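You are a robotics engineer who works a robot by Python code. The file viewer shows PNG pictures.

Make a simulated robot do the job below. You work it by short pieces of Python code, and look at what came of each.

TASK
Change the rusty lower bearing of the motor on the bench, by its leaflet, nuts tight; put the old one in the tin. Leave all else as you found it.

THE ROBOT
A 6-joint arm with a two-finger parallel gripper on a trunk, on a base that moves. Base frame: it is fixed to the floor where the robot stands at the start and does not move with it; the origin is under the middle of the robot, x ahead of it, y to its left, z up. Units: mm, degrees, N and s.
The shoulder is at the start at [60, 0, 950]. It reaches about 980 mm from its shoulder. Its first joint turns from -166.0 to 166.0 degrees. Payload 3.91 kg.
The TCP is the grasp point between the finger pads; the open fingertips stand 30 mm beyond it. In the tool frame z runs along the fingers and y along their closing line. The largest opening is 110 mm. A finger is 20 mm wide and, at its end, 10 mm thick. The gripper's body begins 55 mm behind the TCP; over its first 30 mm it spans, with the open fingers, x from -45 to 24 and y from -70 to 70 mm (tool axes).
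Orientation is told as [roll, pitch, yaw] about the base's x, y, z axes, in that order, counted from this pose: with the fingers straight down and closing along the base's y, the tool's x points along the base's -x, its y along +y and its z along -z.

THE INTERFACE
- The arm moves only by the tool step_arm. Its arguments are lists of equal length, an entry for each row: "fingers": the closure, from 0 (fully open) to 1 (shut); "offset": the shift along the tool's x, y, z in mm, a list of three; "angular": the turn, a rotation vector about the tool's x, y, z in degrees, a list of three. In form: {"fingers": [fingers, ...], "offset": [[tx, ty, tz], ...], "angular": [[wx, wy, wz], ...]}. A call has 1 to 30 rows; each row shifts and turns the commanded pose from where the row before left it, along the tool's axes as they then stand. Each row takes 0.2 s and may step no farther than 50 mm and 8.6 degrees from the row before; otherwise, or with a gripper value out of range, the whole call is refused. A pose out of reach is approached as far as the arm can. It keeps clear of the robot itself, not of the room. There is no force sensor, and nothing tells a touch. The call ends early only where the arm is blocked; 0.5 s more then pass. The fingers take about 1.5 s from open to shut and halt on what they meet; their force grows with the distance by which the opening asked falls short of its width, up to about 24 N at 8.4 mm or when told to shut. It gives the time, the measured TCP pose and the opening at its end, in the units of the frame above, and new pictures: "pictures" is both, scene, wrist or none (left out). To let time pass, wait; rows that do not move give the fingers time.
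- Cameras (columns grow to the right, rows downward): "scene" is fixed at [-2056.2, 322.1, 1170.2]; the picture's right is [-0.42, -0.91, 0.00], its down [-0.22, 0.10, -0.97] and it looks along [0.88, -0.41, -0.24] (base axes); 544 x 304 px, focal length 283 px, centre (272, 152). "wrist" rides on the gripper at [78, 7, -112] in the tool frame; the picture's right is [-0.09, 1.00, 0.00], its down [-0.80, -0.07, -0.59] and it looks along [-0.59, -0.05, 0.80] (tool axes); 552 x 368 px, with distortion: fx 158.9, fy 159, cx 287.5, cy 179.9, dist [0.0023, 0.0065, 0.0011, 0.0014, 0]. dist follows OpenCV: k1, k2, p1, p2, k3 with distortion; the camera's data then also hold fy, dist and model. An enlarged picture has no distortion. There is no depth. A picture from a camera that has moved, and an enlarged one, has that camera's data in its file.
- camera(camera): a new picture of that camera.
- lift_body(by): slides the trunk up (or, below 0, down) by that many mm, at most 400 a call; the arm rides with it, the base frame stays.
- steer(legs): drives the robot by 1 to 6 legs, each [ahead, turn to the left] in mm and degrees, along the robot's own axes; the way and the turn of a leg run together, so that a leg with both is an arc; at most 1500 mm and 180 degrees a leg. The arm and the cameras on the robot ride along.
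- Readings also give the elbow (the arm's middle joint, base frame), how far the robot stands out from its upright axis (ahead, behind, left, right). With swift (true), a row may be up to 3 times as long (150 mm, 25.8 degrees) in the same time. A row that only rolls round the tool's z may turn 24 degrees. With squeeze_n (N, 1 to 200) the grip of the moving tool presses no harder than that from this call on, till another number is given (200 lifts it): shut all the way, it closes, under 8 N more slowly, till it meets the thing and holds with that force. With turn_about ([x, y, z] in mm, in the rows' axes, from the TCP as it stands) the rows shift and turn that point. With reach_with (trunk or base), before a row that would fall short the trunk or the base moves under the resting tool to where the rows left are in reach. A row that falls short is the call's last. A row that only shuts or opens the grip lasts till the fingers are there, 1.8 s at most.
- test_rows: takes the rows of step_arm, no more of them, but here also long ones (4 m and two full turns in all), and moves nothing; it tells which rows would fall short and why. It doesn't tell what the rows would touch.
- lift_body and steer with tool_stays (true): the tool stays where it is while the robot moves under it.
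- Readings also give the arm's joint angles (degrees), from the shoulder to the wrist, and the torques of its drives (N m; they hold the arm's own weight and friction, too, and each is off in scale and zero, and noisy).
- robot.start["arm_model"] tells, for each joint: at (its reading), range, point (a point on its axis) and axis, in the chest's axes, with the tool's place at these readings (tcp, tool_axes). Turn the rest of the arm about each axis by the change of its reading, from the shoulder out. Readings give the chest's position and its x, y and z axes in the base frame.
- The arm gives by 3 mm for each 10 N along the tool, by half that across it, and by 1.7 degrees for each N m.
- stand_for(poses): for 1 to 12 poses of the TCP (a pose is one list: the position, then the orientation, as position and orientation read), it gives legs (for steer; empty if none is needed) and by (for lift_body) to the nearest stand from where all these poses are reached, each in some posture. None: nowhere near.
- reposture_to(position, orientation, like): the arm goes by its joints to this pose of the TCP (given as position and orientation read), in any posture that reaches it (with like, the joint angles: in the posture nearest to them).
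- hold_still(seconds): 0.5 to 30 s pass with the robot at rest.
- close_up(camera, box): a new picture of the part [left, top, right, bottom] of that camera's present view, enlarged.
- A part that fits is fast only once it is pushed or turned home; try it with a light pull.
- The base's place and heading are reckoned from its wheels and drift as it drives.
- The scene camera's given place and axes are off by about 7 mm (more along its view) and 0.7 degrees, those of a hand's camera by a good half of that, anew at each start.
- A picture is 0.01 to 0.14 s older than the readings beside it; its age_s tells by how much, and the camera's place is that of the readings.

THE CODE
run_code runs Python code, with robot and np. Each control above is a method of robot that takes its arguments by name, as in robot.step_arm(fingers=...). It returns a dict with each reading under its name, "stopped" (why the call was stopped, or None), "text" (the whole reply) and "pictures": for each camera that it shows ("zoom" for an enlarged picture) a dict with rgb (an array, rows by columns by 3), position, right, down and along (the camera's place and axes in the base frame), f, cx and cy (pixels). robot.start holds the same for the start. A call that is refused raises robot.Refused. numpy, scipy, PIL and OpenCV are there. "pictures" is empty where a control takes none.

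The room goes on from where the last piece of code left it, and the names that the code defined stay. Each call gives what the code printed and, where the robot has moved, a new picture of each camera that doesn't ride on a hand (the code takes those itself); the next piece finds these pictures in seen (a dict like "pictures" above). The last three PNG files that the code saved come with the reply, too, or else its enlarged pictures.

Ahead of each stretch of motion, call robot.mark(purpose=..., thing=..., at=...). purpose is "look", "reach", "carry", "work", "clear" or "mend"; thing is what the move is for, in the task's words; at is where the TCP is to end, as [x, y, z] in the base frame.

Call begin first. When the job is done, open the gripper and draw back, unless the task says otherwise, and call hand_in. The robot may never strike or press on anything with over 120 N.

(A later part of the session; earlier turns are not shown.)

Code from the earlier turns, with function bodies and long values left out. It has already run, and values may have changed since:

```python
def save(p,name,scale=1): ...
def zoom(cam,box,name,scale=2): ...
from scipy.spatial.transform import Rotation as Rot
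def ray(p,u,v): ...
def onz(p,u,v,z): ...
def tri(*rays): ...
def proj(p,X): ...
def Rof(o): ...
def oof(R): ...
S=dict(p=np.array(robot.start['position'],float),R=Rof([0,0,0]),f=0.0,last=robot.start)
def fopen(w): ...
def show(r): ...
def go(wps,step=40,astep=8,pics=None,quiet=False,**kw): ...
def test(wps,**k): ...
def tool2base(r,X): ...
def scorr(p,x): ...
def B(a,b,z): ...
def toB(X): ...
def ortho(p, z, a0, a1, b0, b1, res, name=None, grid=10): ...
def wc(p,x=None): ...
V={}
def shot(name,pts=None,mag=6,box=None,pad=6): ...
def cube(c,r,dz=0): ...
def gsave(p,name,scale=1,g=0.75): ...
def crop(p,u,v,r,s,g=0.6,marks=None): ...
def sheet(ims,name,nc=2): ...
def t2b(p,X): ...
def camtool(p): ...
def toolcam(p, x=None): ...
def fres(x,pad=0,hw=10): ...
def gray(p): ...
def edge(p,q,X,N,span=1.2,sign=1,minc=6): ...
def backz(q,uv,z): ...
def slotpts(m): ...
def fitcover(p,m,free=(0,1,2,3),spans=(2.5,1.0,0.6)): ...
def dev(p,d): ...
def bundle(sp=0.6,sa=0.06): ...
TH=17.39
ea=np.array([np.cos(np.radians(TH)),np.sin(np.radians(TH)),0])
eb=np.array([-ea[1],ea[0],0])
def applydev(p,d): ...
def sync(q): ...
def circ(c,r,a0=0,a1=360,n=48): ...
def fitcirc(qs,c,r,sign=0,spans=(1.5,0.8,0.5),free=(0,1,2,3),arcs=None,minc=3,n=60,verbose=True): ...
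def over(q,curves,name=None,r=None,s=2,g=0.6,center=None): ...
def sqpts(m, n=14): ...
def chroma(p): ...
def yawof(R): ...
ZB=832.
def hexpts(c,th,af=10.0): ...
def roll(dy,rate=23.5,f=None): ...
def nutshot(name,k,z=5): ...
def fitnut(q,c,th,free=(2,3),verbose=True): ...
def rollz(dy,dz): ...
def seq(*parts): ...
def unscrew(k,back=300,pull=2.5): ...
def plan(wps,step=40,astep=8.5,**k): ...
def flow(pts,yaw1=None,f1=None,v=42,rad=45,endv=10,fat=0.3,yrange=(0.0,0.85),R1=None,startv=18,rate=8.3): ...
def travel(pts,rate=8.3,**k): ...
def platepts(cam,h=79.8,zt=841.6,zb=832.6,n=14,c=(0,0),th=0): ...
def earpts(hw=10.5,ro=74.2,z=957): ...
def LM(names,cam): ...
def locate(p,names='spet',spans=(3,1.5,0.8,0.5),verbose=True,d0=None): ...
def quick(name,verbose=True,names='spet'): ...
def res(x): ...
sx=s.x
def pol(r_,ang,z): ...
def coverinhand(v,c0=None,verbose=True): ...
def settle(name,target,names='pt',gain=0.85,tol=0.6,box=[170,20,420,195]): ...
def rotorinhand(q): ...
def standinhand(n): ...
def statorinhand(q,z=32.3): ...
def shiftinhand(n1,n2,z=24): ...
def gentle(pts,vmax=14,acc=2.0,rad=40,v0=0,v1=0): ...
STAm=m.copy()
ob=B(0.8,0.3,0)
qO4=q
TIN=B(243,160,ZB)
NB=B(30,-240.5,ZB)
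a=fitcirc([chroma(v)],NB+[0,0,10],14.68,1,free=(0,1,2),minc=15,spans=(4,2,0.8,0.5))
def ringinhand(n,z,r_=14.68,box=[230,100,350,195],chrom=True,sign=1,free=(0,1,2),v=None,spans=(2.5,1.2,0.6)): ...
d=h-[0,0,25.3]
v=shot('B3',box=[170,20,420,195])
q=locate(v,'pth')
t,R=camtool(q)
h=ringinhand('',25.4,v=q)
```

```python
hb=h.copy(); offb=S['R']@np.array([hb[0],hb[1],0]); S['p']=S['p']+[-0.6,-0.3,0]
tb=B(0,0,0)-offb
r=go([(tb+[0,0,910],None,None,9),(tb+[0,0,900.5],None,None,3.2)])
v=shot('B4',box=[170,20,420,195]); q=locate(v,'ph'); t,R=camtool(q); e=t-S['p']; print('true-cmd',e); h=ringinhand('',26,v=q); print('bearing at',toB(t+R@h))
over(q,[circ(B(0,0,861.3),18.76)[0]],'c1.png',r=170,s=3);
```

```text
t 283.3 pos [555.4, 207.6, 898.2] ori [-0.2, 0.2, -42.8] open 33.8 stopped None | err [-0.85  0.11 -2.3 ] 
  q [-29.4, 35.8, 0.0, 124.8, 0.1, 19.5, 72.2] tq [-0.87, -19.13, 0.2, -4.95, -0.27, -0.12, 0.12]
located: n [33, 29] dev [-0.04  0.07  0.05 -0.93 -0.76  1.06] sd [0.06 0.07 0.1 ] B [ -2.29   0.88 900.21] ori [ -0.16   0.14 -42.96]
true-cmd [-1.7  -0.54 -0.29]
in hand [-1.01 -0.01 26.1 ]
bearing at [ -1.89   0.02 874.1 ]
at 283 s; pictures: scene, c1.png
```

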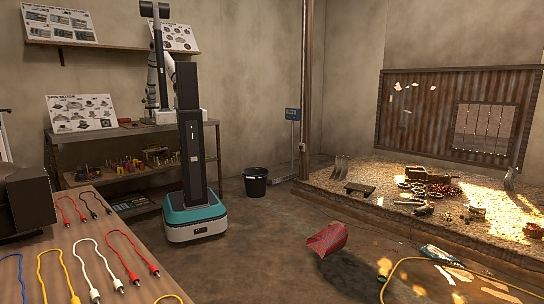

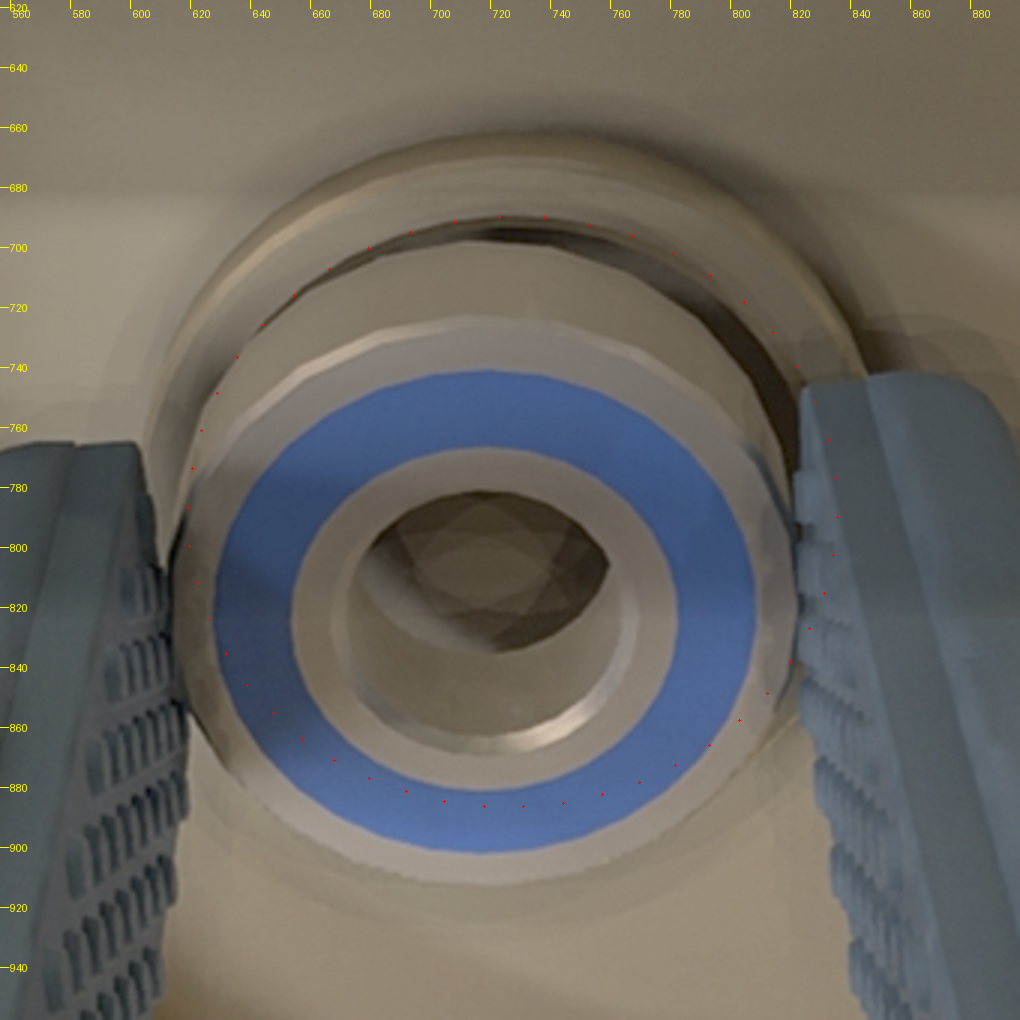

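```python
def align(n,hfun,target=(0,0),names='ph',tol=0.6,gain=0.8,tries=2):
    """bring the held part's axis onto a place (bench a,b) by the hand camera"""
    for i in range(tries+1):
        v=shot(n,box=[170,20,420,195]); q=locate(v,names,verbose=False); t,R=camtool(q); X=t+R@hfun(q); d=(B(*target,0)-X)*[1,1,0]
        print('part at',toB(X),'sd',q['sd'])
        if np.linalg.norm(d)<tol or i==tries: return q,d
        go([(S['p']+gain*d,None,None,1.0),(None,None,None)],quiet=True)
go([(S['p']+1.5*ea,None,None,0.8),(None,None,None)],quiet=True)
q,d=align('B5',lambda q:hb,tries=1)
if np.linalg.norm(d)<0.9:
    robot.mark(purpose='work',thing='new bearing',at=B(0,0,893).tolist())
    r=go([(S['p']+0.4*d+[0,0,-6],None,None,2),(S['p']+0.4*d+[0,0,-10.5],None,None,1.5),(None,None,None)])
    v=shot('B6',box=[170,20,420,195]); q=locate(v,'ph'); t,R=camtool(q); print('true-cmd',t-S['p']); h=ringinhand('',26,v=q); print('bearing at',toB(t+R@h))
over(q,[circ(B(0,0,861.3),18.76)[0]],'c1.png',r=170,s=3);
```

```text
part at [  0.86   0.06 874.1 ] sd [0.06 0.06 0.1 ]
part at [  0.39   0.74 873.84] sd [0.06 0.06 0.1 ]
t 286.3 pos [555.2, 207.9, 892.5] ori [-0.2, 0.1, -42.8] open 33.8 stopped None | err [-1.78  0.54  2.5 ] 
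  q [-29.4, 37.1, 0.0, 124.4, 0.1, 18.7, 72.1] tq [-0.43, -15.86, 0.01, -3.53, -0.11, -0.2, 0.15]
located: n [33, 29] dev [-0.01  0.11  0.06 -0.79  1.14  1.35] sd [0.06 0.06 0.1 ] B [ -0.96   1.26 892.67] ori [ -0.07  -0.01 -42.94]
true-cmd [-1.27  0.36  2.67]
in hand [-0.97 -0.   25.96]
bearing at [ -0.5    0.39 866.71]
at 286 s; pictures: scene, c1.png
```

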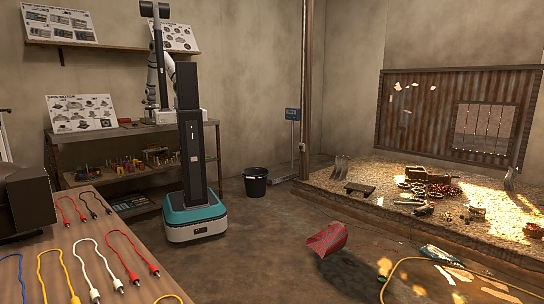

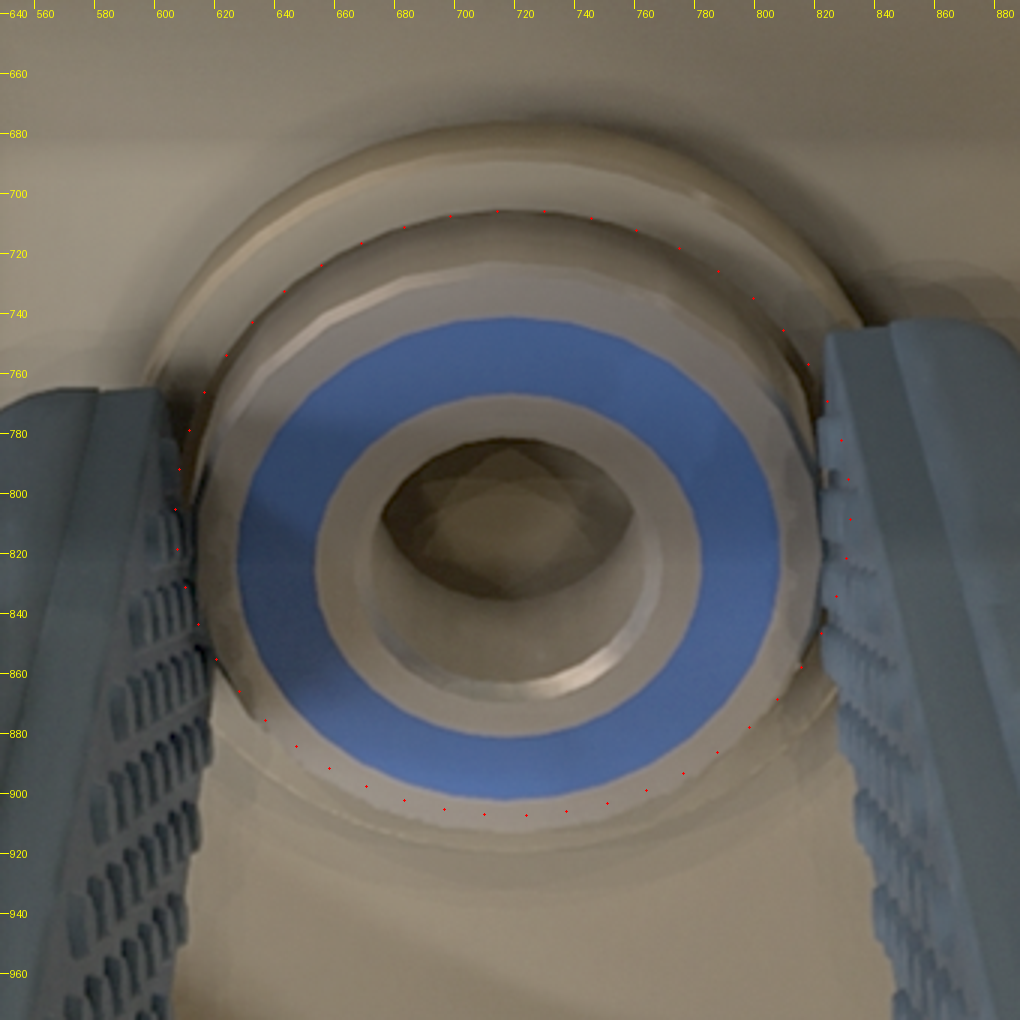

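```python
z0=S['p'][2]; p0=S['p']*[1,1,0]
r=go([(p0+[0,0,z0-2],None,None,1),(None,None,None)])
r=go([(p0+[0,0,894.6],None,None,2.2),(None,None,None)])
v=shot('B7',box=[170,20,420,195]); q=locate(v,'ph'); t,R=camtool(q); print('true-cmd',t-S['p']); h=ringinhand('',26,v=q); print('bearing at',toB(t+R@h)); gsave(v,'w1.png',0.4)
```

```text
t 287.0 pos [556.2, 207.3, 891.6] ori [-0.1, 0.2, -42.8] open 33.8 stopped None | err [-0.78 -0.06  3.6 ] 
  q [-29.3, 37.3, 0.0, 124.3, 0.3, 18.5, 71.9] tq [0.41, -14.82, -0.06, -3.99, -0.27, -0.52, 0.04]
t 288.1 pos [558.5, 206.8, 894.7] ori [-0.2, 0.2, -42.8] open 33.8 stopped None | err [ 1.52 -0.56  0.1 ] 
  q [-29.3, 36.8, 0.0, 124.3, 0.2, 19.0, 72.0] tq [-0.59, -19.09, 0.15, -4.77, -0.21, 0.0, 0.17]
located: n [30, 29] dev [ 0.05  0.09 -0.02 -1.51  1.98  1.58] sd [0.06 0.06 0.1 ] B [  0.23   0.62 894.36] ori [ -0.12  -0.02 -42.9 ]
true-cmd [ 0.05  0.1  -0.24]
in hand [-0.96 -0.   24.65]
bearing at [  0.66  -0.24 869.71]
at 288 s; pictures: scene, w1.png
```

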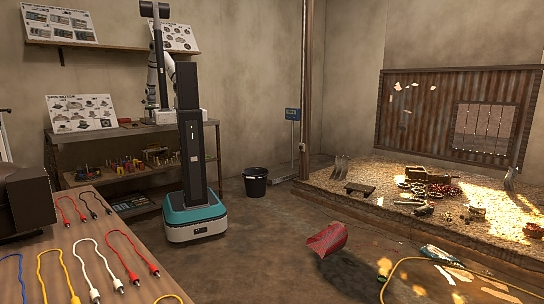

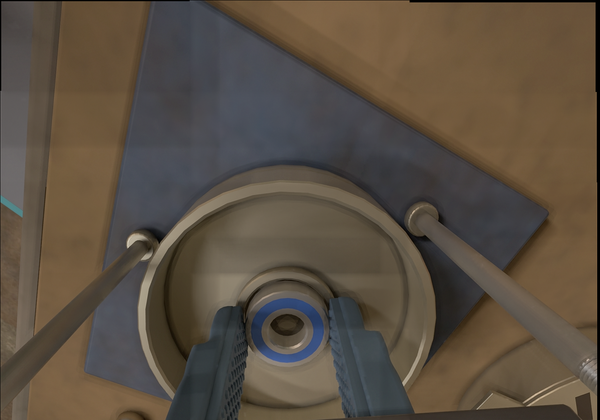

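```python
p0=(S['p']-0.35*ea)*[1,1,0]
r=go([(p0+[0,0,890.9],None,None,1.3),(None,None,None)])
robot.mark(purpose='clear',thing='new bearing',at=B(0,0,1040).tolist())
r=go([(None,None,fopen(47))])
v=shot('B8',box=[170,20,420,195]); q=locate(v,'ph'); t,R=camtool(q); print('true-cmd',t-S['p']); h=ringinhand('',24.6,v=q); LB=t+R@h; print('bearing at',toB(LB))
over(q,[circ(B(0,0,861.3),18.76)[0]],'c1.png',r=170,s=3)
robot.mark(purpose='reach',thing='stator',at=(STAm[:3]+[0,0,31.5]).tolist())
sp=STAm[:3]*[1,1,0]+[-0.5,0.2,0]
r=travel([S['p']*[1,1,0]+[0,0,1030],sp+[0,0,1030],sp+[0,0,945]],f1=0.0,fat=0.4,rad=30)
v=shot('S20',box=[170,20,420,195]); t,R=camtool(v); m=fitcirc([v],STAm[:3]+[0,0,0.5],29.28,0,free=(0,1,2),spans=(2.5,1.2,0.7,0.5)); print('in hand',R.T@(m[:3]-t),'tcp-cmd',t-S['p'])
over(v,[circ(m[:3],m[3],n=72)[0]],'c2.png',r=300,s=1,g=0.5);
```

```text
t 289.0 pos [556.5, 208.0, 891.0] ori [-0.2, 0.2, -42.8] open 33.8 stopped None | err [-0.15  0.75  0.1 ] 
  q [-29.4, 37.2, 0.0, 124.3, 0.1, 18.6, 72.1] tq [-0.06, -17.54, 0.03, -4.44, -0.1, -0.17, 0.01]
t 289.9 pos [555.7, 208.4, 889.4] ori [-0.2, 0.2, -42.8] open 46.9 stopped None | err [-0.95  1.15 -1.5 ] 
  q [-29.4, 37.4, 0.0, 124.3, 0.2, 18.4, 72.0] tq [-0.88, -19.64, 0.11, -4.38, -0.24, -0.01, 0.13]
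located: n [31, 27] dev [ 0.03  0.05  0.01 -1.21 -0.33  1.29] sd [0.06 0.06 0.11] B [ -0.07   1.19 889.88] ori [ -0.17   0.08 -42.93]
true-cmd [-0.06  0.66 -1.02]
in hand [-0.94 -0.05 23.18]
bearing at [  0.28   0.34 866.7 ]
t 292.9 pos [737.2, 108.0, 943.7] ori [-0.2, 0.0, -42.8] open 110.1 stopped None | err [-2.1   1.68 -1.3 ] 
  q [-11.1, 42.2, 0.0, 98.1, 0.0, 39.9, 53.8] tq [-0.78, -23.64, 0.12, -7.24, -0.1, -0.14, 0.08]
circle [740.78 106.27 888.32  29.28] B [ 145.34 -150.86  888.32] inl 40 / 42
in hand [-2.67  0.99 54.89] tcp-cmd [-0.98  1.11 -1.79]
at 293 s; pictures: scene, c1.png, c2.png
```

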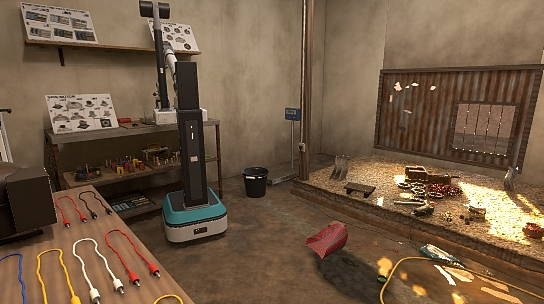

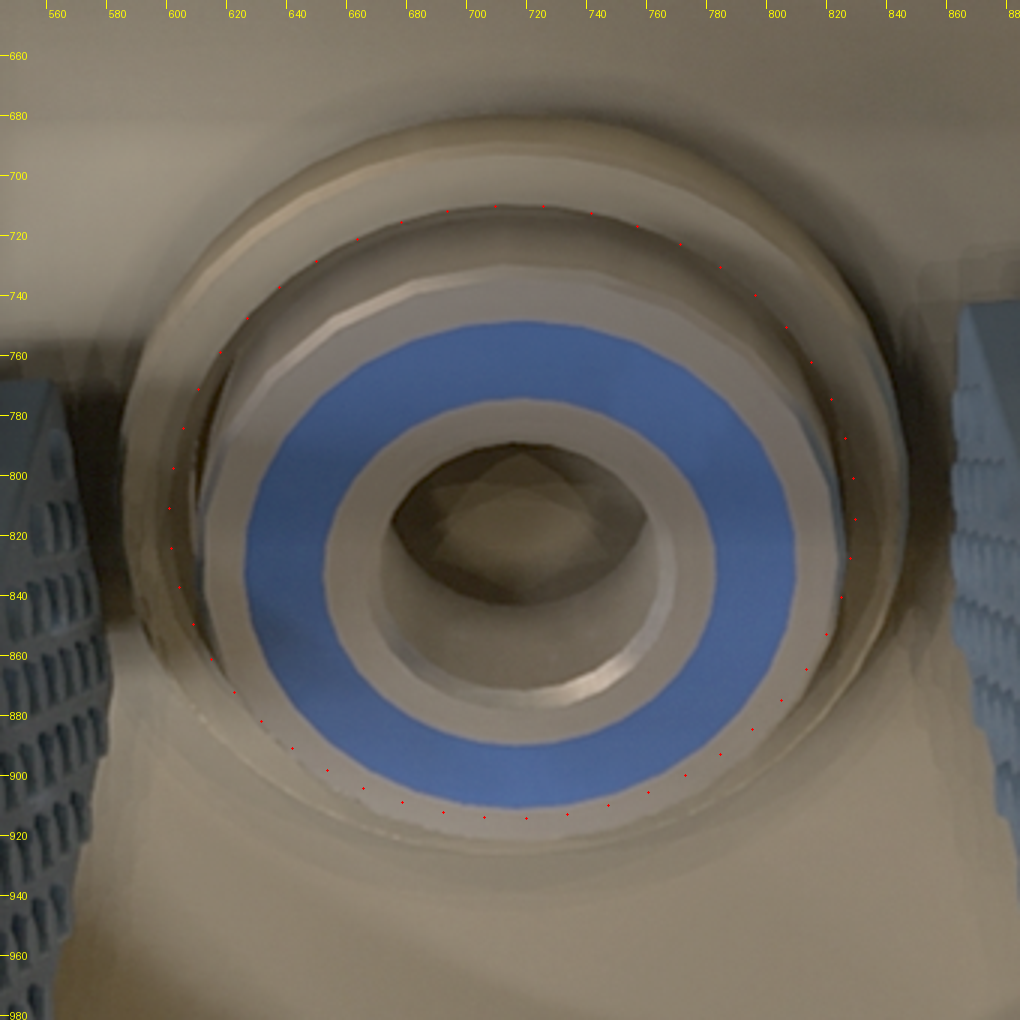

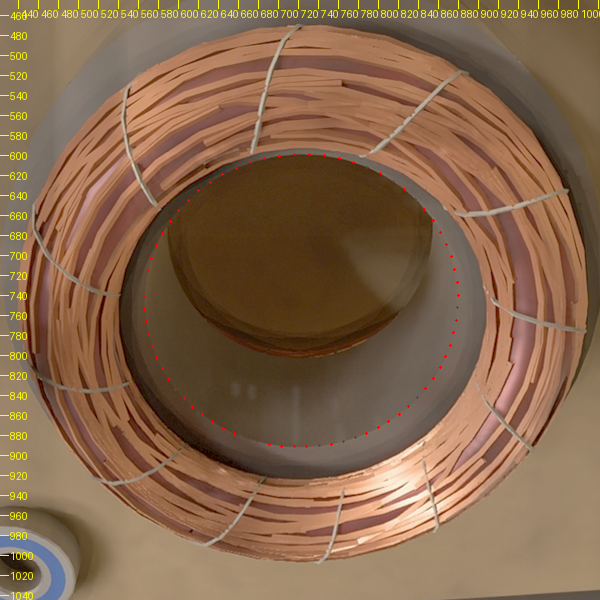

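```python
r=go([(S['p']+S['R']@np.array([-1.9,0.6,16]),None,None,8),(S['p']+S['R']@np.array([-1.9,0.6,22.8]),None,None,3.5),(None,None,None)])
def stat(n,z=31.5):
    v=shot(n,box=[170,20,420,195]); t,R=camtool(v); m=fitcirc([v],t+R@np.array([0,0,z]),29.28,0,free=(0,1,2),spans=(1.8,1.0,0.6,0.5),verbose=False); h=R.T@(m[:3]-t); print('in hand',h); return h
h=stat('S21'); d=h-[0.2,0,31.4]
if np.linalg.norm(d)>0.8:
    r=go([(S['p']+S['R']@(0.65*d),None,None,1),(None,None,None)]); h=stat('S21')
shiftinhand('S9','S21',z=15); gsave(V['S21'],'w1.png',0.5)
```

```text
t 294.3 pos [739.9, 105.6, 920.6] ori [-0.2, 0.0, -42.8] open 110.1 stopped None | err [-1.2   0.13 -1.6 ] 
  q [-10.8, 44.8, 0.0, 97.6, 0.0, 37.8, 53.5] tq [0.05, -24.05, 0.21, -7.13, -0.18, -0.11, 0.06]
in hand [ 0.94  0.4  31.22]
t 294.9 pos [740.0, 106.4, 921.3] ori [-0.2, 0.0, -42.8] open 110.1 stopped None | err [-0.93  0.41 -1.02] 
  q [-10.9, 44.9, 0.0, 97.6, 0.0, 37.7, 53.7] tq [-0.54, -22.99, -0.07, -7.36, -0.18, -0.11, 0.06]
in hand [-0.02 -0.15 31.06]
slip in hand xyz [-0.62 -0.18 -0.26] rot [-0.94 -0.37 -0.08] n 7 rms 0.75
at 295 s; pictures: scene, w1.png
```

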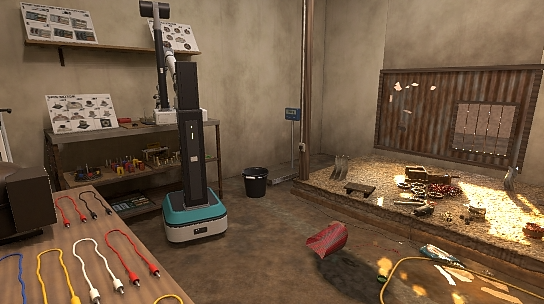

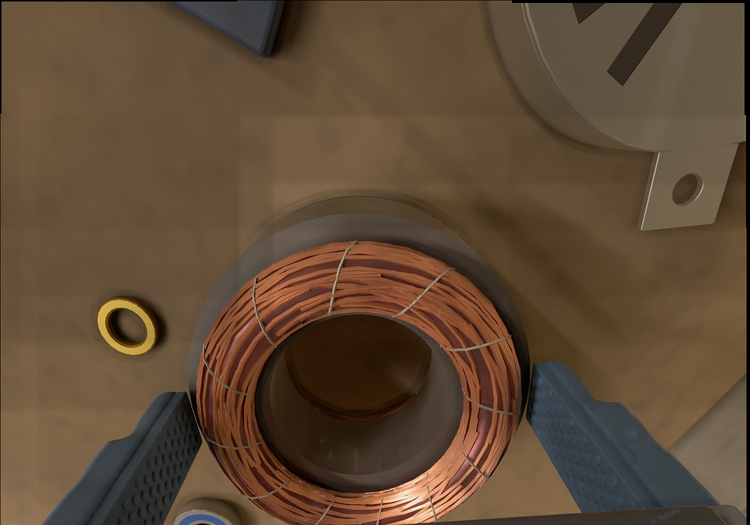

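```python
robot.mark(purpose='carry',thing='stator',at=B(0,0,951).tolist())
r=go([(None,None,1.0),(None,None,None)])
h=stat('S22')
z0=S['p'][2]; p0=S['p']*[1,1,0]
r=go([(p0+[0,0,z0+dz],None,None) for dz in np.cumsum([1.5,1.5,1.2,1,1,1,1.2,1.6,1.8,1.2])])
h=stat('S23'); x_=shiftinhand('S22','S23',z=15); gsave(V['S23'],'w1.png',0.5)
```

```text
t 295.9 pos [740.0, 105.7, 921.4] ori [-0.2, 0.0, -42.8] open 100.0 stopped None | err [-0.93 -0.29 -0.92] 
  q [-10.9, 44.8, 0.0, 97.5, 0.0, 37.9, 53.7] tq [-0.53, -23.26, 0.0, -7.3, -0.12, -0.17, 0.07]
in hand [ 0.04 -0.   31.71]
t 299.0 pos [740.8, 104.8, 934.6] ori [-0.3, 0.1, -42.8] open 100.0 stopped None | err [-0.13 -1.19 -0.72] 
  q [-10.9, 43.4, 0.0, 97.6, 0.0, 39.3, 53.7] tq [-0.72, -33.9, 0.06, -12.27, -0.12, -0.01, 0.1]
in hand [ 0.08  0.02 31.53]
slip in hand xyz [ 0.05  0.   -0.06] rot [ 0.03 -0.11 -0.05] n 8 rms 0.19
at 299 s; pictures: scene, w1.png
```

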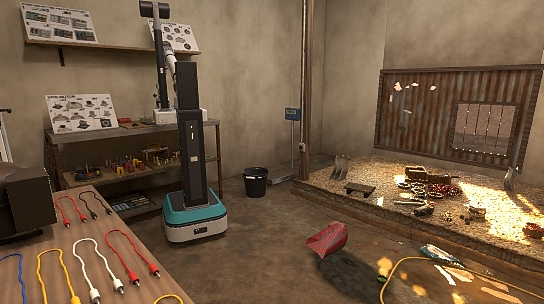

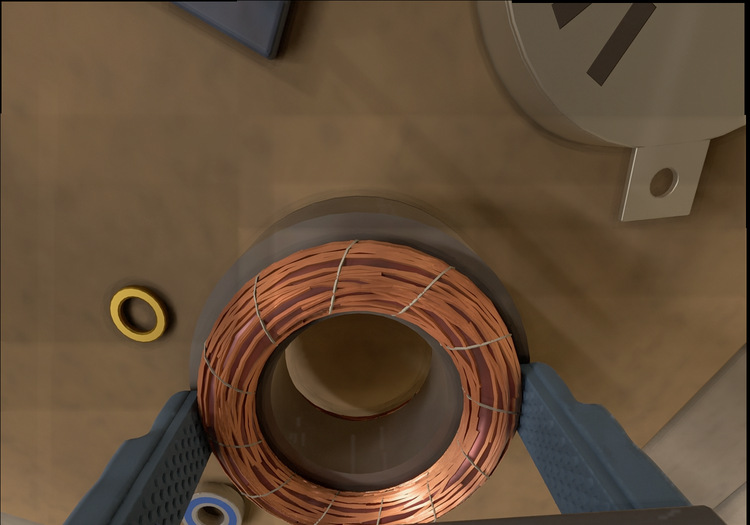

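```python
W=gentle([S['p']*[1,1,0]+[0,0,1074],B(0,0,1074)],vmax=15,acc=1.8,rad=45)
R_=S['R'].copy(); W=[(w[0],Rot.from_euler('z',3.75*(i+1)/len(W),degrees=True).as_matrix()@R_,None,50) for i,w in enumerate(W)]; S['yaw']+=3.75
r=go(W)
h=stat('S24'); shiftinhand('S23','S24',z=15); q=locate(V['S24'],'pth'); t,R=camtool(q); print('true-cmd',t-S['p'],'stator at',toB(t+R@h)); gsave(V['S24'],'w1.png',0.5)
s9=zoom('scene',[137,92,167,116],'z1.png')
```

```text
t 305.5 pos [557.2, 208.4, 1073.1] ori [-0.2, 0.3, -39.5] open 100.0 stopped None | err [ 0.2  1.6 -0.9] 
  q [-29.3, 14.9, 0.0, 120.6, 0.2, 44.8, 68.5] tq [-0.36, -21.93, -0.05, -13.51, -0.1, 0.05, 0.02]
in hand [ 0.13  0.07 31.36]
slip in hand xyz [ 0.12  0.01 -0.13] rot [ 0.35 -0.16 -0.07] n 8 rms 0.34
located: n [33, 12, 5, 0, 25] dev [ 0.01  0.11  0.1   0.11  0.7  -0.77] sd [0.12 0.14 0.15] B [   0.58    1.14 1072.43] ori [ -0.17   0.25 -39.36]
true-cmd [ 0.21  1.26 -1.57] stator at [   0.41    1.35 1041.07]
at 305 s; pictures: scene, w1.png, z1.png
```

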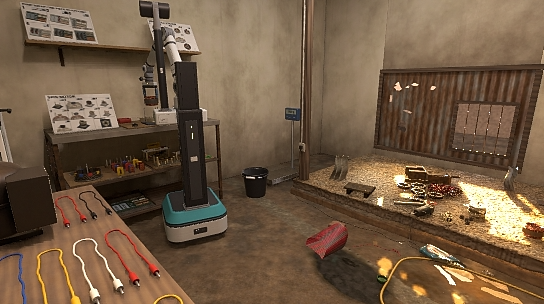

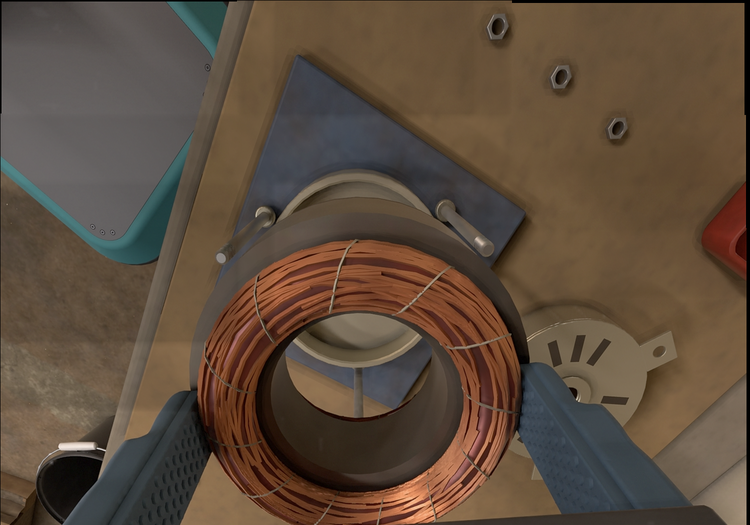

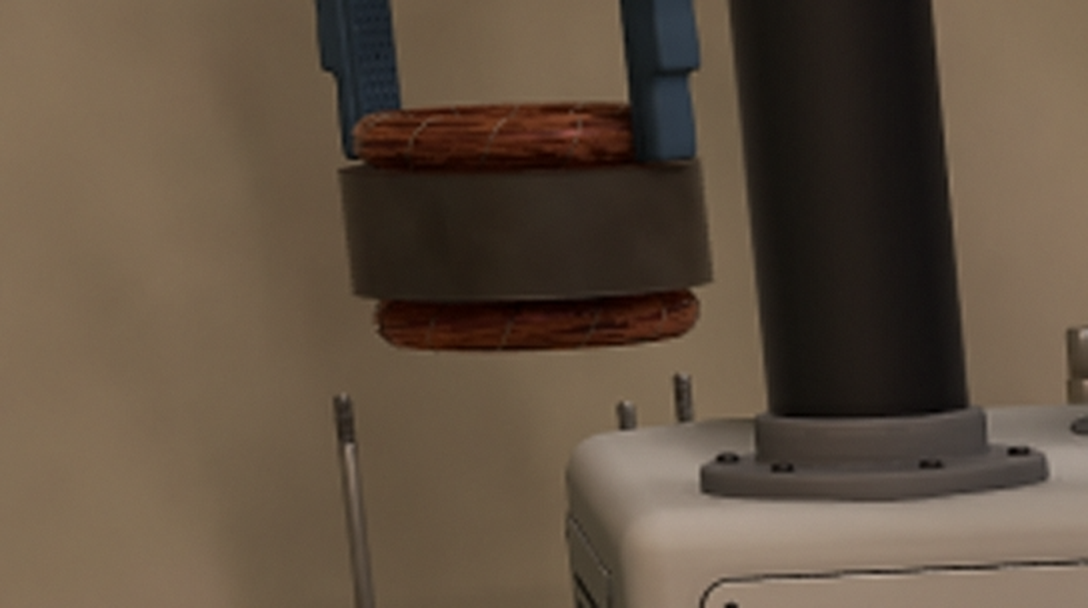

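```python
S['p']=S['p']+[0.1,0.9,-1.2]
r=go(gentle([B(0,0,1060),B(0,0,974.5)],vmax=12,acc=1.8))
hs=np.array([0.1,0.03,31.45]); hbot=hs+[0,0,58]
q,d=align('S25',lambda q:hbot,names='pt',tol=0.7,gain=0.6,tries=1); shiftinhand('S24','S25',z=15); gsave(q,'w1.png',0.5)
```

```text
t 308.5 pos [557.7, 207.6, 973.4] ori [-0.2, 0.3, -39.5] open 100.0 stopped None | err [ 0.7  0.8 -1.1] 
  q [-29.2, 25.9, 0.0, 124.3, 0.3, 30.0, 68.3] tq [-0.65, -24.36, 0.25, -10.35, -0.12, 0.04, 0.08]
part at [ -0.19   0.74 885.25] sd [0.06 0.08 0.12]
part at [ -0.65   0.03 885.54] sd [0.06 0.07 0.12]
slip in hand xyz [ 0.    0.01 -0.  ] rot [ 0.02 -0.03 -0.01] n 8 rms 0.04
at 309 s; pictures: scene, w1.png
```

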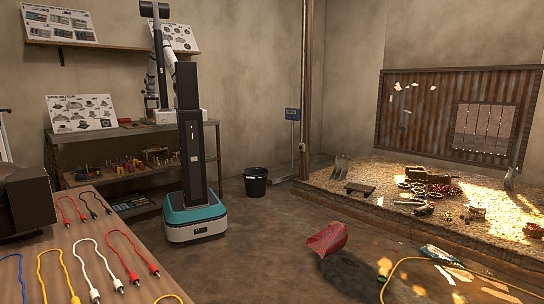

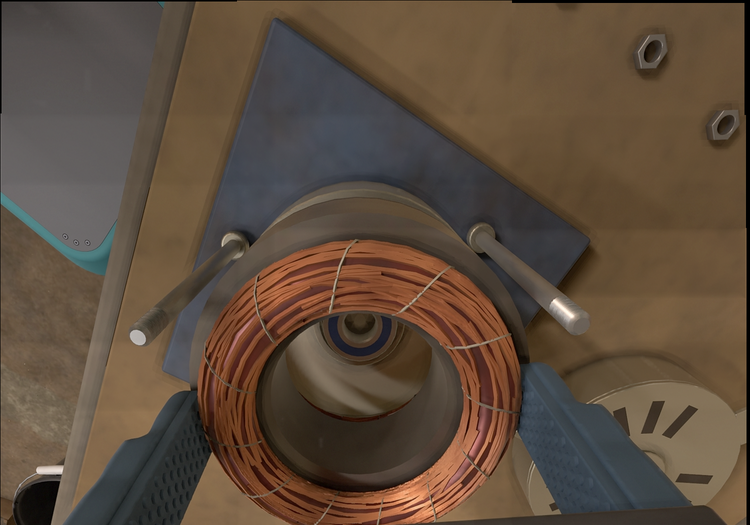

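```python
robot.mark(purpose='work',thing='stator',at=B(0,0,951.3).tolist())
r=go(gentle([S['p']+0.4*d+[0,0,-13]],vmax=2.6,acc=1.0))
assert r['joint torques'][1]<-22.5
v=shot('S26',box=[170,20,420,195]); q=locate(v,'pt'); t,R=camtool(q); print('true-cmd',t-S['p'],'stator at',toB(t+R@hs)); d=(B(0,0,0)-t-R@hs)*[1,1,0]
r=go(gentle([S['p']+0.5*d+[0,0,951.3-t[2]-3.5]],vmax=2.4,acc=1.0))
v=shot('S27',box=[170,20,420,195]); q=locate(v,'pt'); t,R=camtool(q); print('true-cmd',t-S['p'])
m=fitcirc([q],B(0,0,920),29.28,0,free=(0,1,2),spans=(1.8,1.0,0.6,0.5))
s6=zoom('scene',[143,110,158,123],'z1.png')
```

```text
t 311.0 pos [556.3, 206.7, 963.2] ori [-0.3, 0.3, -39.5] open 100.0 stopped None | err [-1.19  0.22  1.7 ] 
  q [-29.2, 27.3, 0.0, 124.6, 0.3, 28.4, 68.2] tq [-1.02, -24.5, 0.08, -9.94, -0.13, -0.09, 0.13]
located: n [28, 12, 9, 0] dev [ 0.04  0.04  0.1  -0.94 -0.4   0.26] sd [0.06 0.08 0.11] B [ -0.59  -0.22 963.6 ] ori [ -0.31   0.2  -39.38]
true-cmd [-0.99 -0.07  2.1 ] stator at [ -0.82  -0.12 932.15]
t 313.0 pos [556.0, 208.0, 950.3] ori [-0.1, 0.1, -38.8] open 100.0 stopped None | err [-1.87  1.34  4.6 ] 
  q [-29.4, 28.9, 0.0, 124.8, 0.1, 26.5, 68.1] tq [-1.1, -18.13, -0.12, -5.47, -0.13, 0.28, -0.01]
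located: n [28, 12, 8, 0] dev [ 0.02  0.07  0.02 -0.38  0.57  1.77] sd [0.05 0.08 0.11] B [ -0.69   0.85 951.67] ori [ -0.18   0.08 -38.9 ]
true-cmd [-1.78  0.75  5.97]
circle [555.99 207.39 919.79  29.28] B [ -0.79   0.86 919.79] inl 46 / 49
at 313 s; pictures: scene, z1.png
```

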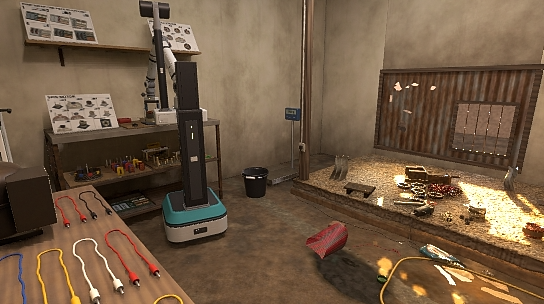

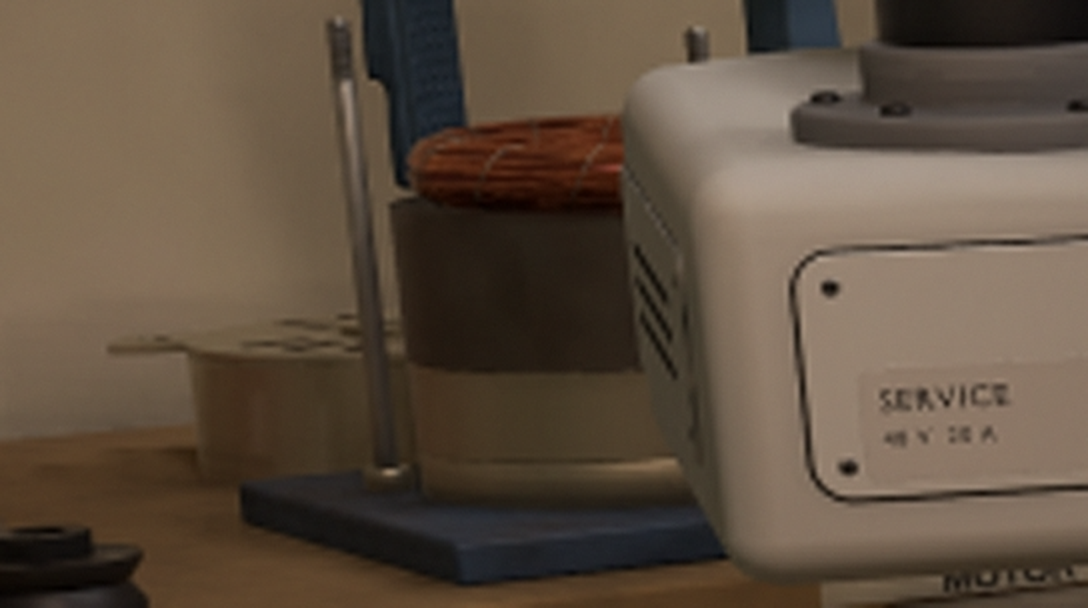

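```python
d=(B(0,0,0)-m[:3])*[1,1,0]
r=go([(S['p']+[0,0,3.5],None,None,1.8),(S['p']+[0,0,3.5]+0.9*d,None,None,0.5),(None,None,None)])
v=shot('S28',box=[170,20,420,195]); q=locate(v,'pt'); t,R=camtool(q); print('true-cmd',t-S['p'])
m=fitcirc([q],B(0,0,920),29.28,0,free=(0,1,2),spans=(1.8,1.0,0.6,0.5)); gsave(v,'w1.png',0.4)
```

```text
t 314.3 pos [556.8, 204.9, 951.1] ori [-0.1, 0.2, -38.8] open 100.0 stopped None | err [-1.98 -1.23  1.9 ] 
  q [-29.2, 28.8, 0.0, 124.9, 0.2, 26.5, 67.8] tq [-0.07, -23.75, 0.04, -9.5, -0.14, -0.29, 0.07]
located: n [28, 12, 9, 0] dev [-0.03  0.03  0.01 -0.17 -0.25  0.61] sd [0.05 0.07 0.1 ] B [ -0.87  -0.3  951.71] ori [ -0.14   0.09 -38.81]
true-cmd [-2.52  0.12  2.51]
circle [556.16 206.25 919.8   29.28] B [ -0.97  -0.27 919.8 ] inl 52 / 55
at 314 s; pictures: scene, w1.png
```

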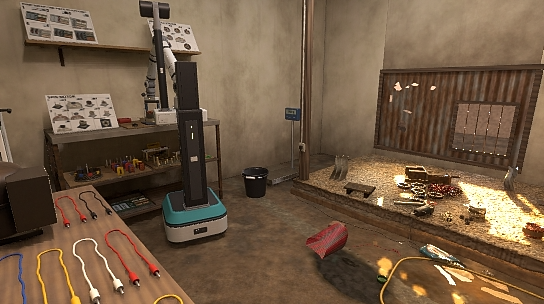

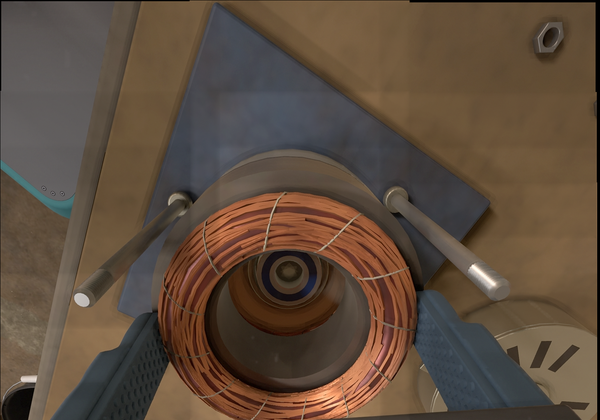

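```python
r=go([(S['p']+0.9*ea+0.15*eb,None,None,0.5),(None,None,None)])
v=shot('S29',box=[170,20,420,195]); q=locate(v,'pt'); t,R=camtool(q); print('true-cmd',t-S['p'])
m=fitcirc([q],B(0,0,920),29.28,0,free=(0,1,2),spans=(1.8,1.0,0.6,0.5))
if np.hypot(*toB(m[:3])[:2])<0.8:
    robot.mark(purpose='clear',thing='stator',at=B(0,0,1030).tolist())
    r=go([(S['p']+[0,0,-1.5],None,None),(S['p']+[0,0,-0.5],None,0.0),(S['p']+[0,0,1.5],None,0.0),(None,None,None),(None,None,None)])
    v=shot('S30',box=[170,20,420,195]); q=locate(v,'pt'); t,R=camtool(q); print('true-cmd',t-S['p'])
    m=fitcirc([q],B(0,0,920),29.28,0,free=(0,1,2),spans=(1.8,1.0,0.6,0.5))
gsave(v,'w1.png',0.4)
```

```text
t 315.1 pos [558.5, 207.1, 951.8] ori [-0.1, 0.2, -38.8] open 100.0 stopped None | err [-1.09  0.55  2.6 ] 
  q [-29.2, 28.9, 0.0, 124.6, 0.1, 26.6, 67.9] tq [-0.28, -22.57, -0.05, -9.05, 0.05, -0.1, 0.0]
located: n [29, 12, 7, 0] dev [ 0.01  0.03  0.11 -0.7   1.01  0.71] sd [0.05 0.08 0.11] B [  0.76  -0.13 951.68] ori [ -0.11   0.06 -38.87]
true-cmd [-1.82  0.36  2.48]
circle [557.68 206.9  919.7   29.28] B [  0.67  -0.11 919.7 ] inl 49 / 53
t 317.0 pos [558.8, 205.1, 951.5] ori [-0.1, 0.2, -38.8] open 110.2 stopped None | err [-0.79 -1.45  0.8 ] 
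  q [-28.9, 29.1, 0.0, 124.5, 0.2, 26.6, 67.5] tq [-0.24, -17.14, 0.12, -6.31, -0.02, -0.01, 0.06]
located: n [28, 12, 8, 0] dev [ 0.05  0.11  0.04 -0.36  0.66  1.5 ] sd [0.05 0.07 0.1 ] B [  1.44  -1.97 951.29] ori [ -0.1    0.06 -38.85]
true-cmd [-0.63 -1.2   0.59]
circle [557.76 206.95 919.77  29.28] B [  0.77  -0.08 919.77] inl 47 / 50
at 317 s; pictures: scene, w1.png
```

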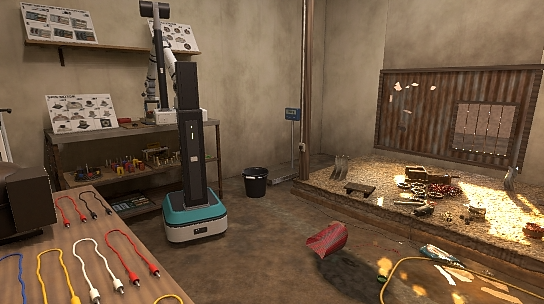

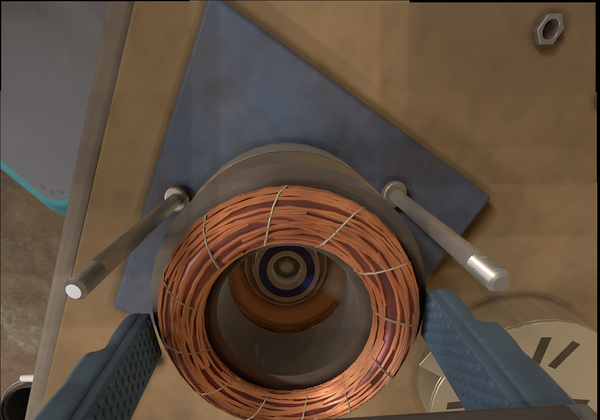

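```python
S['p']=S['p']+[-0.6,-0.3,0.5]
RP=np.array([900.0,-1.0,0])
robot.mark(purpose='reach',thing='rotor',at=(RP+[0,0,944]).tolist())
r=travel([S['p']*[1,1,0]+[0,0,1040],RP+[0,0,1040],RP+[0,0,994]],f1=fopen(30),fat=0.2,yaw1=TH-60,rad=35)
v=shot('RB1',box=[200,40,400,195]); t,R=camtool(v)
m1=fitcirc([v],RP+[0,0,955.5],4.83,0,free=(0,1),spans=(3,1.5,0.6)); m2=fitcirc([v],RP+[0,0,901],26.8,-1,free=(0,1,2),spans=(3,1.5,0.6)); print(R.T@(m1[:3]-t),R.T@(m2[:3]-t),t-S['p'])
over(v,[circ(m[:3],m[3])[0] for m in(m1,m2)],'c1.png',r=200,s=2);
```

```text
t 320.7 pos [900.4, -1.5, 993.8] ori [0.0, 0.1, -42.6] open 30.5 stopped None | err [ 0.4 -0.5 -0.2] 
  q [0.0, 58.4, 0.0, 55.9, -0.1, 65.6, 42.6] tq [-0.28, -28.93, 0.29, -9.71, -0.11, 0.07, 0.03]
circle [900.66  -1.49 955.5    4.83] B [ 265.7  -301.48  955.5 ] inl 38 / 54
circle [900.76  -1.15 900.7   26.8 ] B [ 265.9  -301.19  900.7 ] inl 29 / 47
[ 0.16 -0.14 35.93] [ 0.4   0.2  90.72] [ 0.83 -0.45 -2.57]
at 321 s; pictures: scene, c1.png
```

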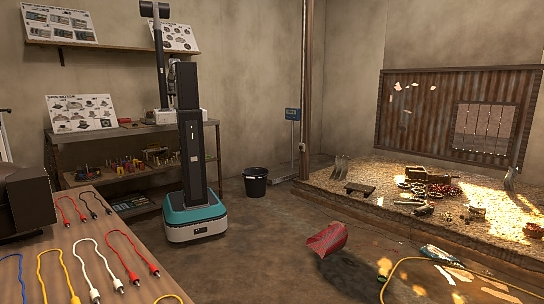

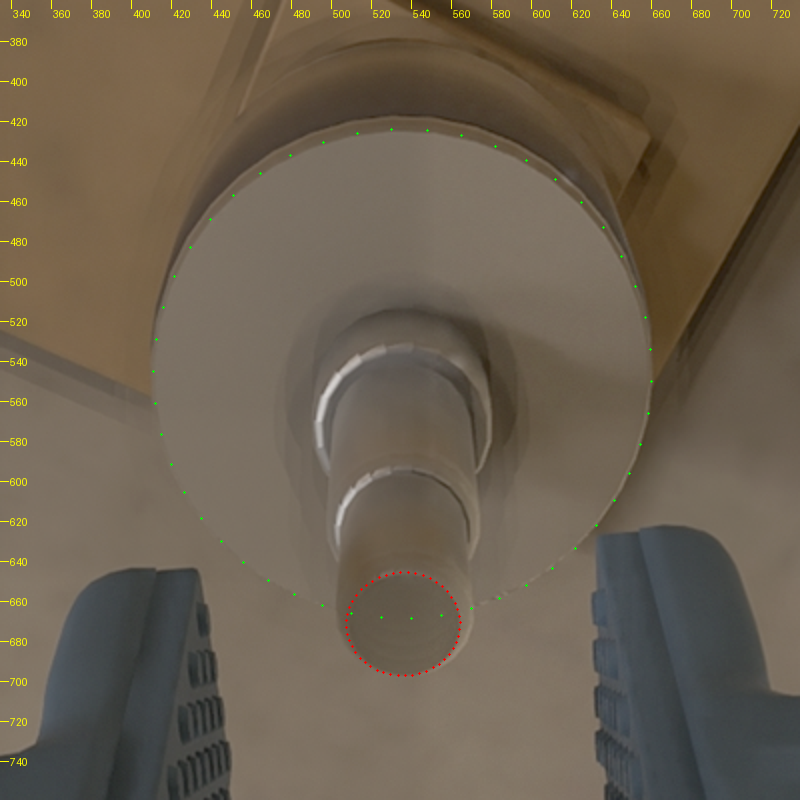

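```python
r=go([(S['p']+[0,0,-36],None,None,12),(S['p']+[0,0,-47.2],None,None,4)])
v=shot('RB2',box=[200,40,400,195]); t,R=camtool(v)
m1=fitcirc([v],t+[0,0,11.7],4.83,0,free=(0,1),spans=(2,1,0.6),verbose=False); m2=fitcirc([v],t+[0,0,-43.5],26.8,-1,free=(0,1,2),spans=(2,1,0.6),verbose=False); h1=R.T@(m1[:3]-t);h2=R.T@(m2[:3]-t); print(h1,h2)
d=np.r_[(0.4*h1+0.6*h2)[:2],0]
robot.mark(purpose='carry',thing='rotor',at=B(0,0,970).tolist())
r=go(([(S['p']+S['R']@(0.65*d),None,None)] if np.linalg.norm(d)>0.8 else [])+[(None,None,1.0)])
r=go([(S['p']+[0,0,8],None,None,2.7),(S['p']+[0,0,42],None,None,7)])
r=travel([S['p']*[1,1,0]+[0,0,1110],B(0,0,1110),B(0,0,1075)],v=32,startv=10,endv=7,rad=40)
v=shot('RB3',box=[170,20,420,195]); q=locate(v,'pt'); qRB3=q; t,R=camtool(q); print('true-cmd',t-S['p']); m1,m2=rotorinhand(q)
ims=[]
for n in('RO5','RB3'):
    p=V[n]; tc=toolcam(p); cur=[circ([0,0,z],r_,n=60)[0] for z,r_ in((-11.7,4.83),(43,26.8),(86,26.8))]
    P=[proj(tc,c) for c in cur]; ims.append(crop(p,*proj(tc,[0,0,45])[0],260,2,marks=np.concatenate(P)[::2]))
sheet(ims,'c1.png',2)
s9=zoom('scene',[141,98,163,115],'z1.png'); c9=scorr(s9,sx); print(proj(c9,[t+[0,0,-z] for z in(30,44,87,114)])*2)
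```

```text
t 322.2 pos [899.7, -0.2, 945.7] ori [0.0, 0.1, -42.6] open 30.5 stopped None | err [-0.3  0.8 -1.1] 
  q [0.0, 61.7, 0.0, 57.0, -0.1, 61.3, 42.6] tq [0.02, -28.95, -0.08, -9.85, -0.16, -0.09, 0.06]
[  0.14  -0.6  -11.7 ] [ 0.57 -0.43 46.47]
t 323.0 pos [899.8, -0.6, 945.4] ori [-0.1, 0.1, -42.6] open 14.3 stopped None | err [-0.2  0.4 -1.4] 
  q [0.0, 61.8, 0.0, 56.9, -0.1, 61.3, 42.6] tq [-1.21, -29.84, -0.04, -9.4, -0.03, -0.19, 0.11]
t 325.0 pos [900.9, -1.4, 989.0] ori [-0.1, 0.1, -42.6] open 14.3 stopped None | err [ 0.9 -0.4  0.2] 
  q [0.1, 58.7, 0.0, 55.9, -0.1, 65.4, 42.5] tq [-0.85, -34.77, 0.01, -12.65, -0.14, -0.03, 0.1]
t 329.4 pos [557.7, 208.5, 1075.7] ori [0.0, 0.1, -42.6] open 14.3 stopped None | err [0.7 1.7 0.7] 
  q [-29.3, 14.7, 0.0, 120.6, -0.1, 44.7, 71.9] tq [-0.04, -18.5, -0.16, -10.16, -0.23, -0.02, 0.07]
located: n [32, 12, 2, 0] dev [ 0.02  0.01  0.05  0.56 -0.06 -0.38] sd [0.12 0.16 0.23] B [   0.77    0.46 1073.88] ori [ -0.03  -0.01 -42.68]
true-cmd [ 0.6   0.67 -1.12]
shaft top [  0.19   0.12 -11.7 ] body top [ 1.31  0.11 44.27]
[[522.5   38.27]
 [528.17  92.45]
 [545.5  257.91]
 [556.3  361.07]]
at 329 s; pictures: scene, z1.png
```

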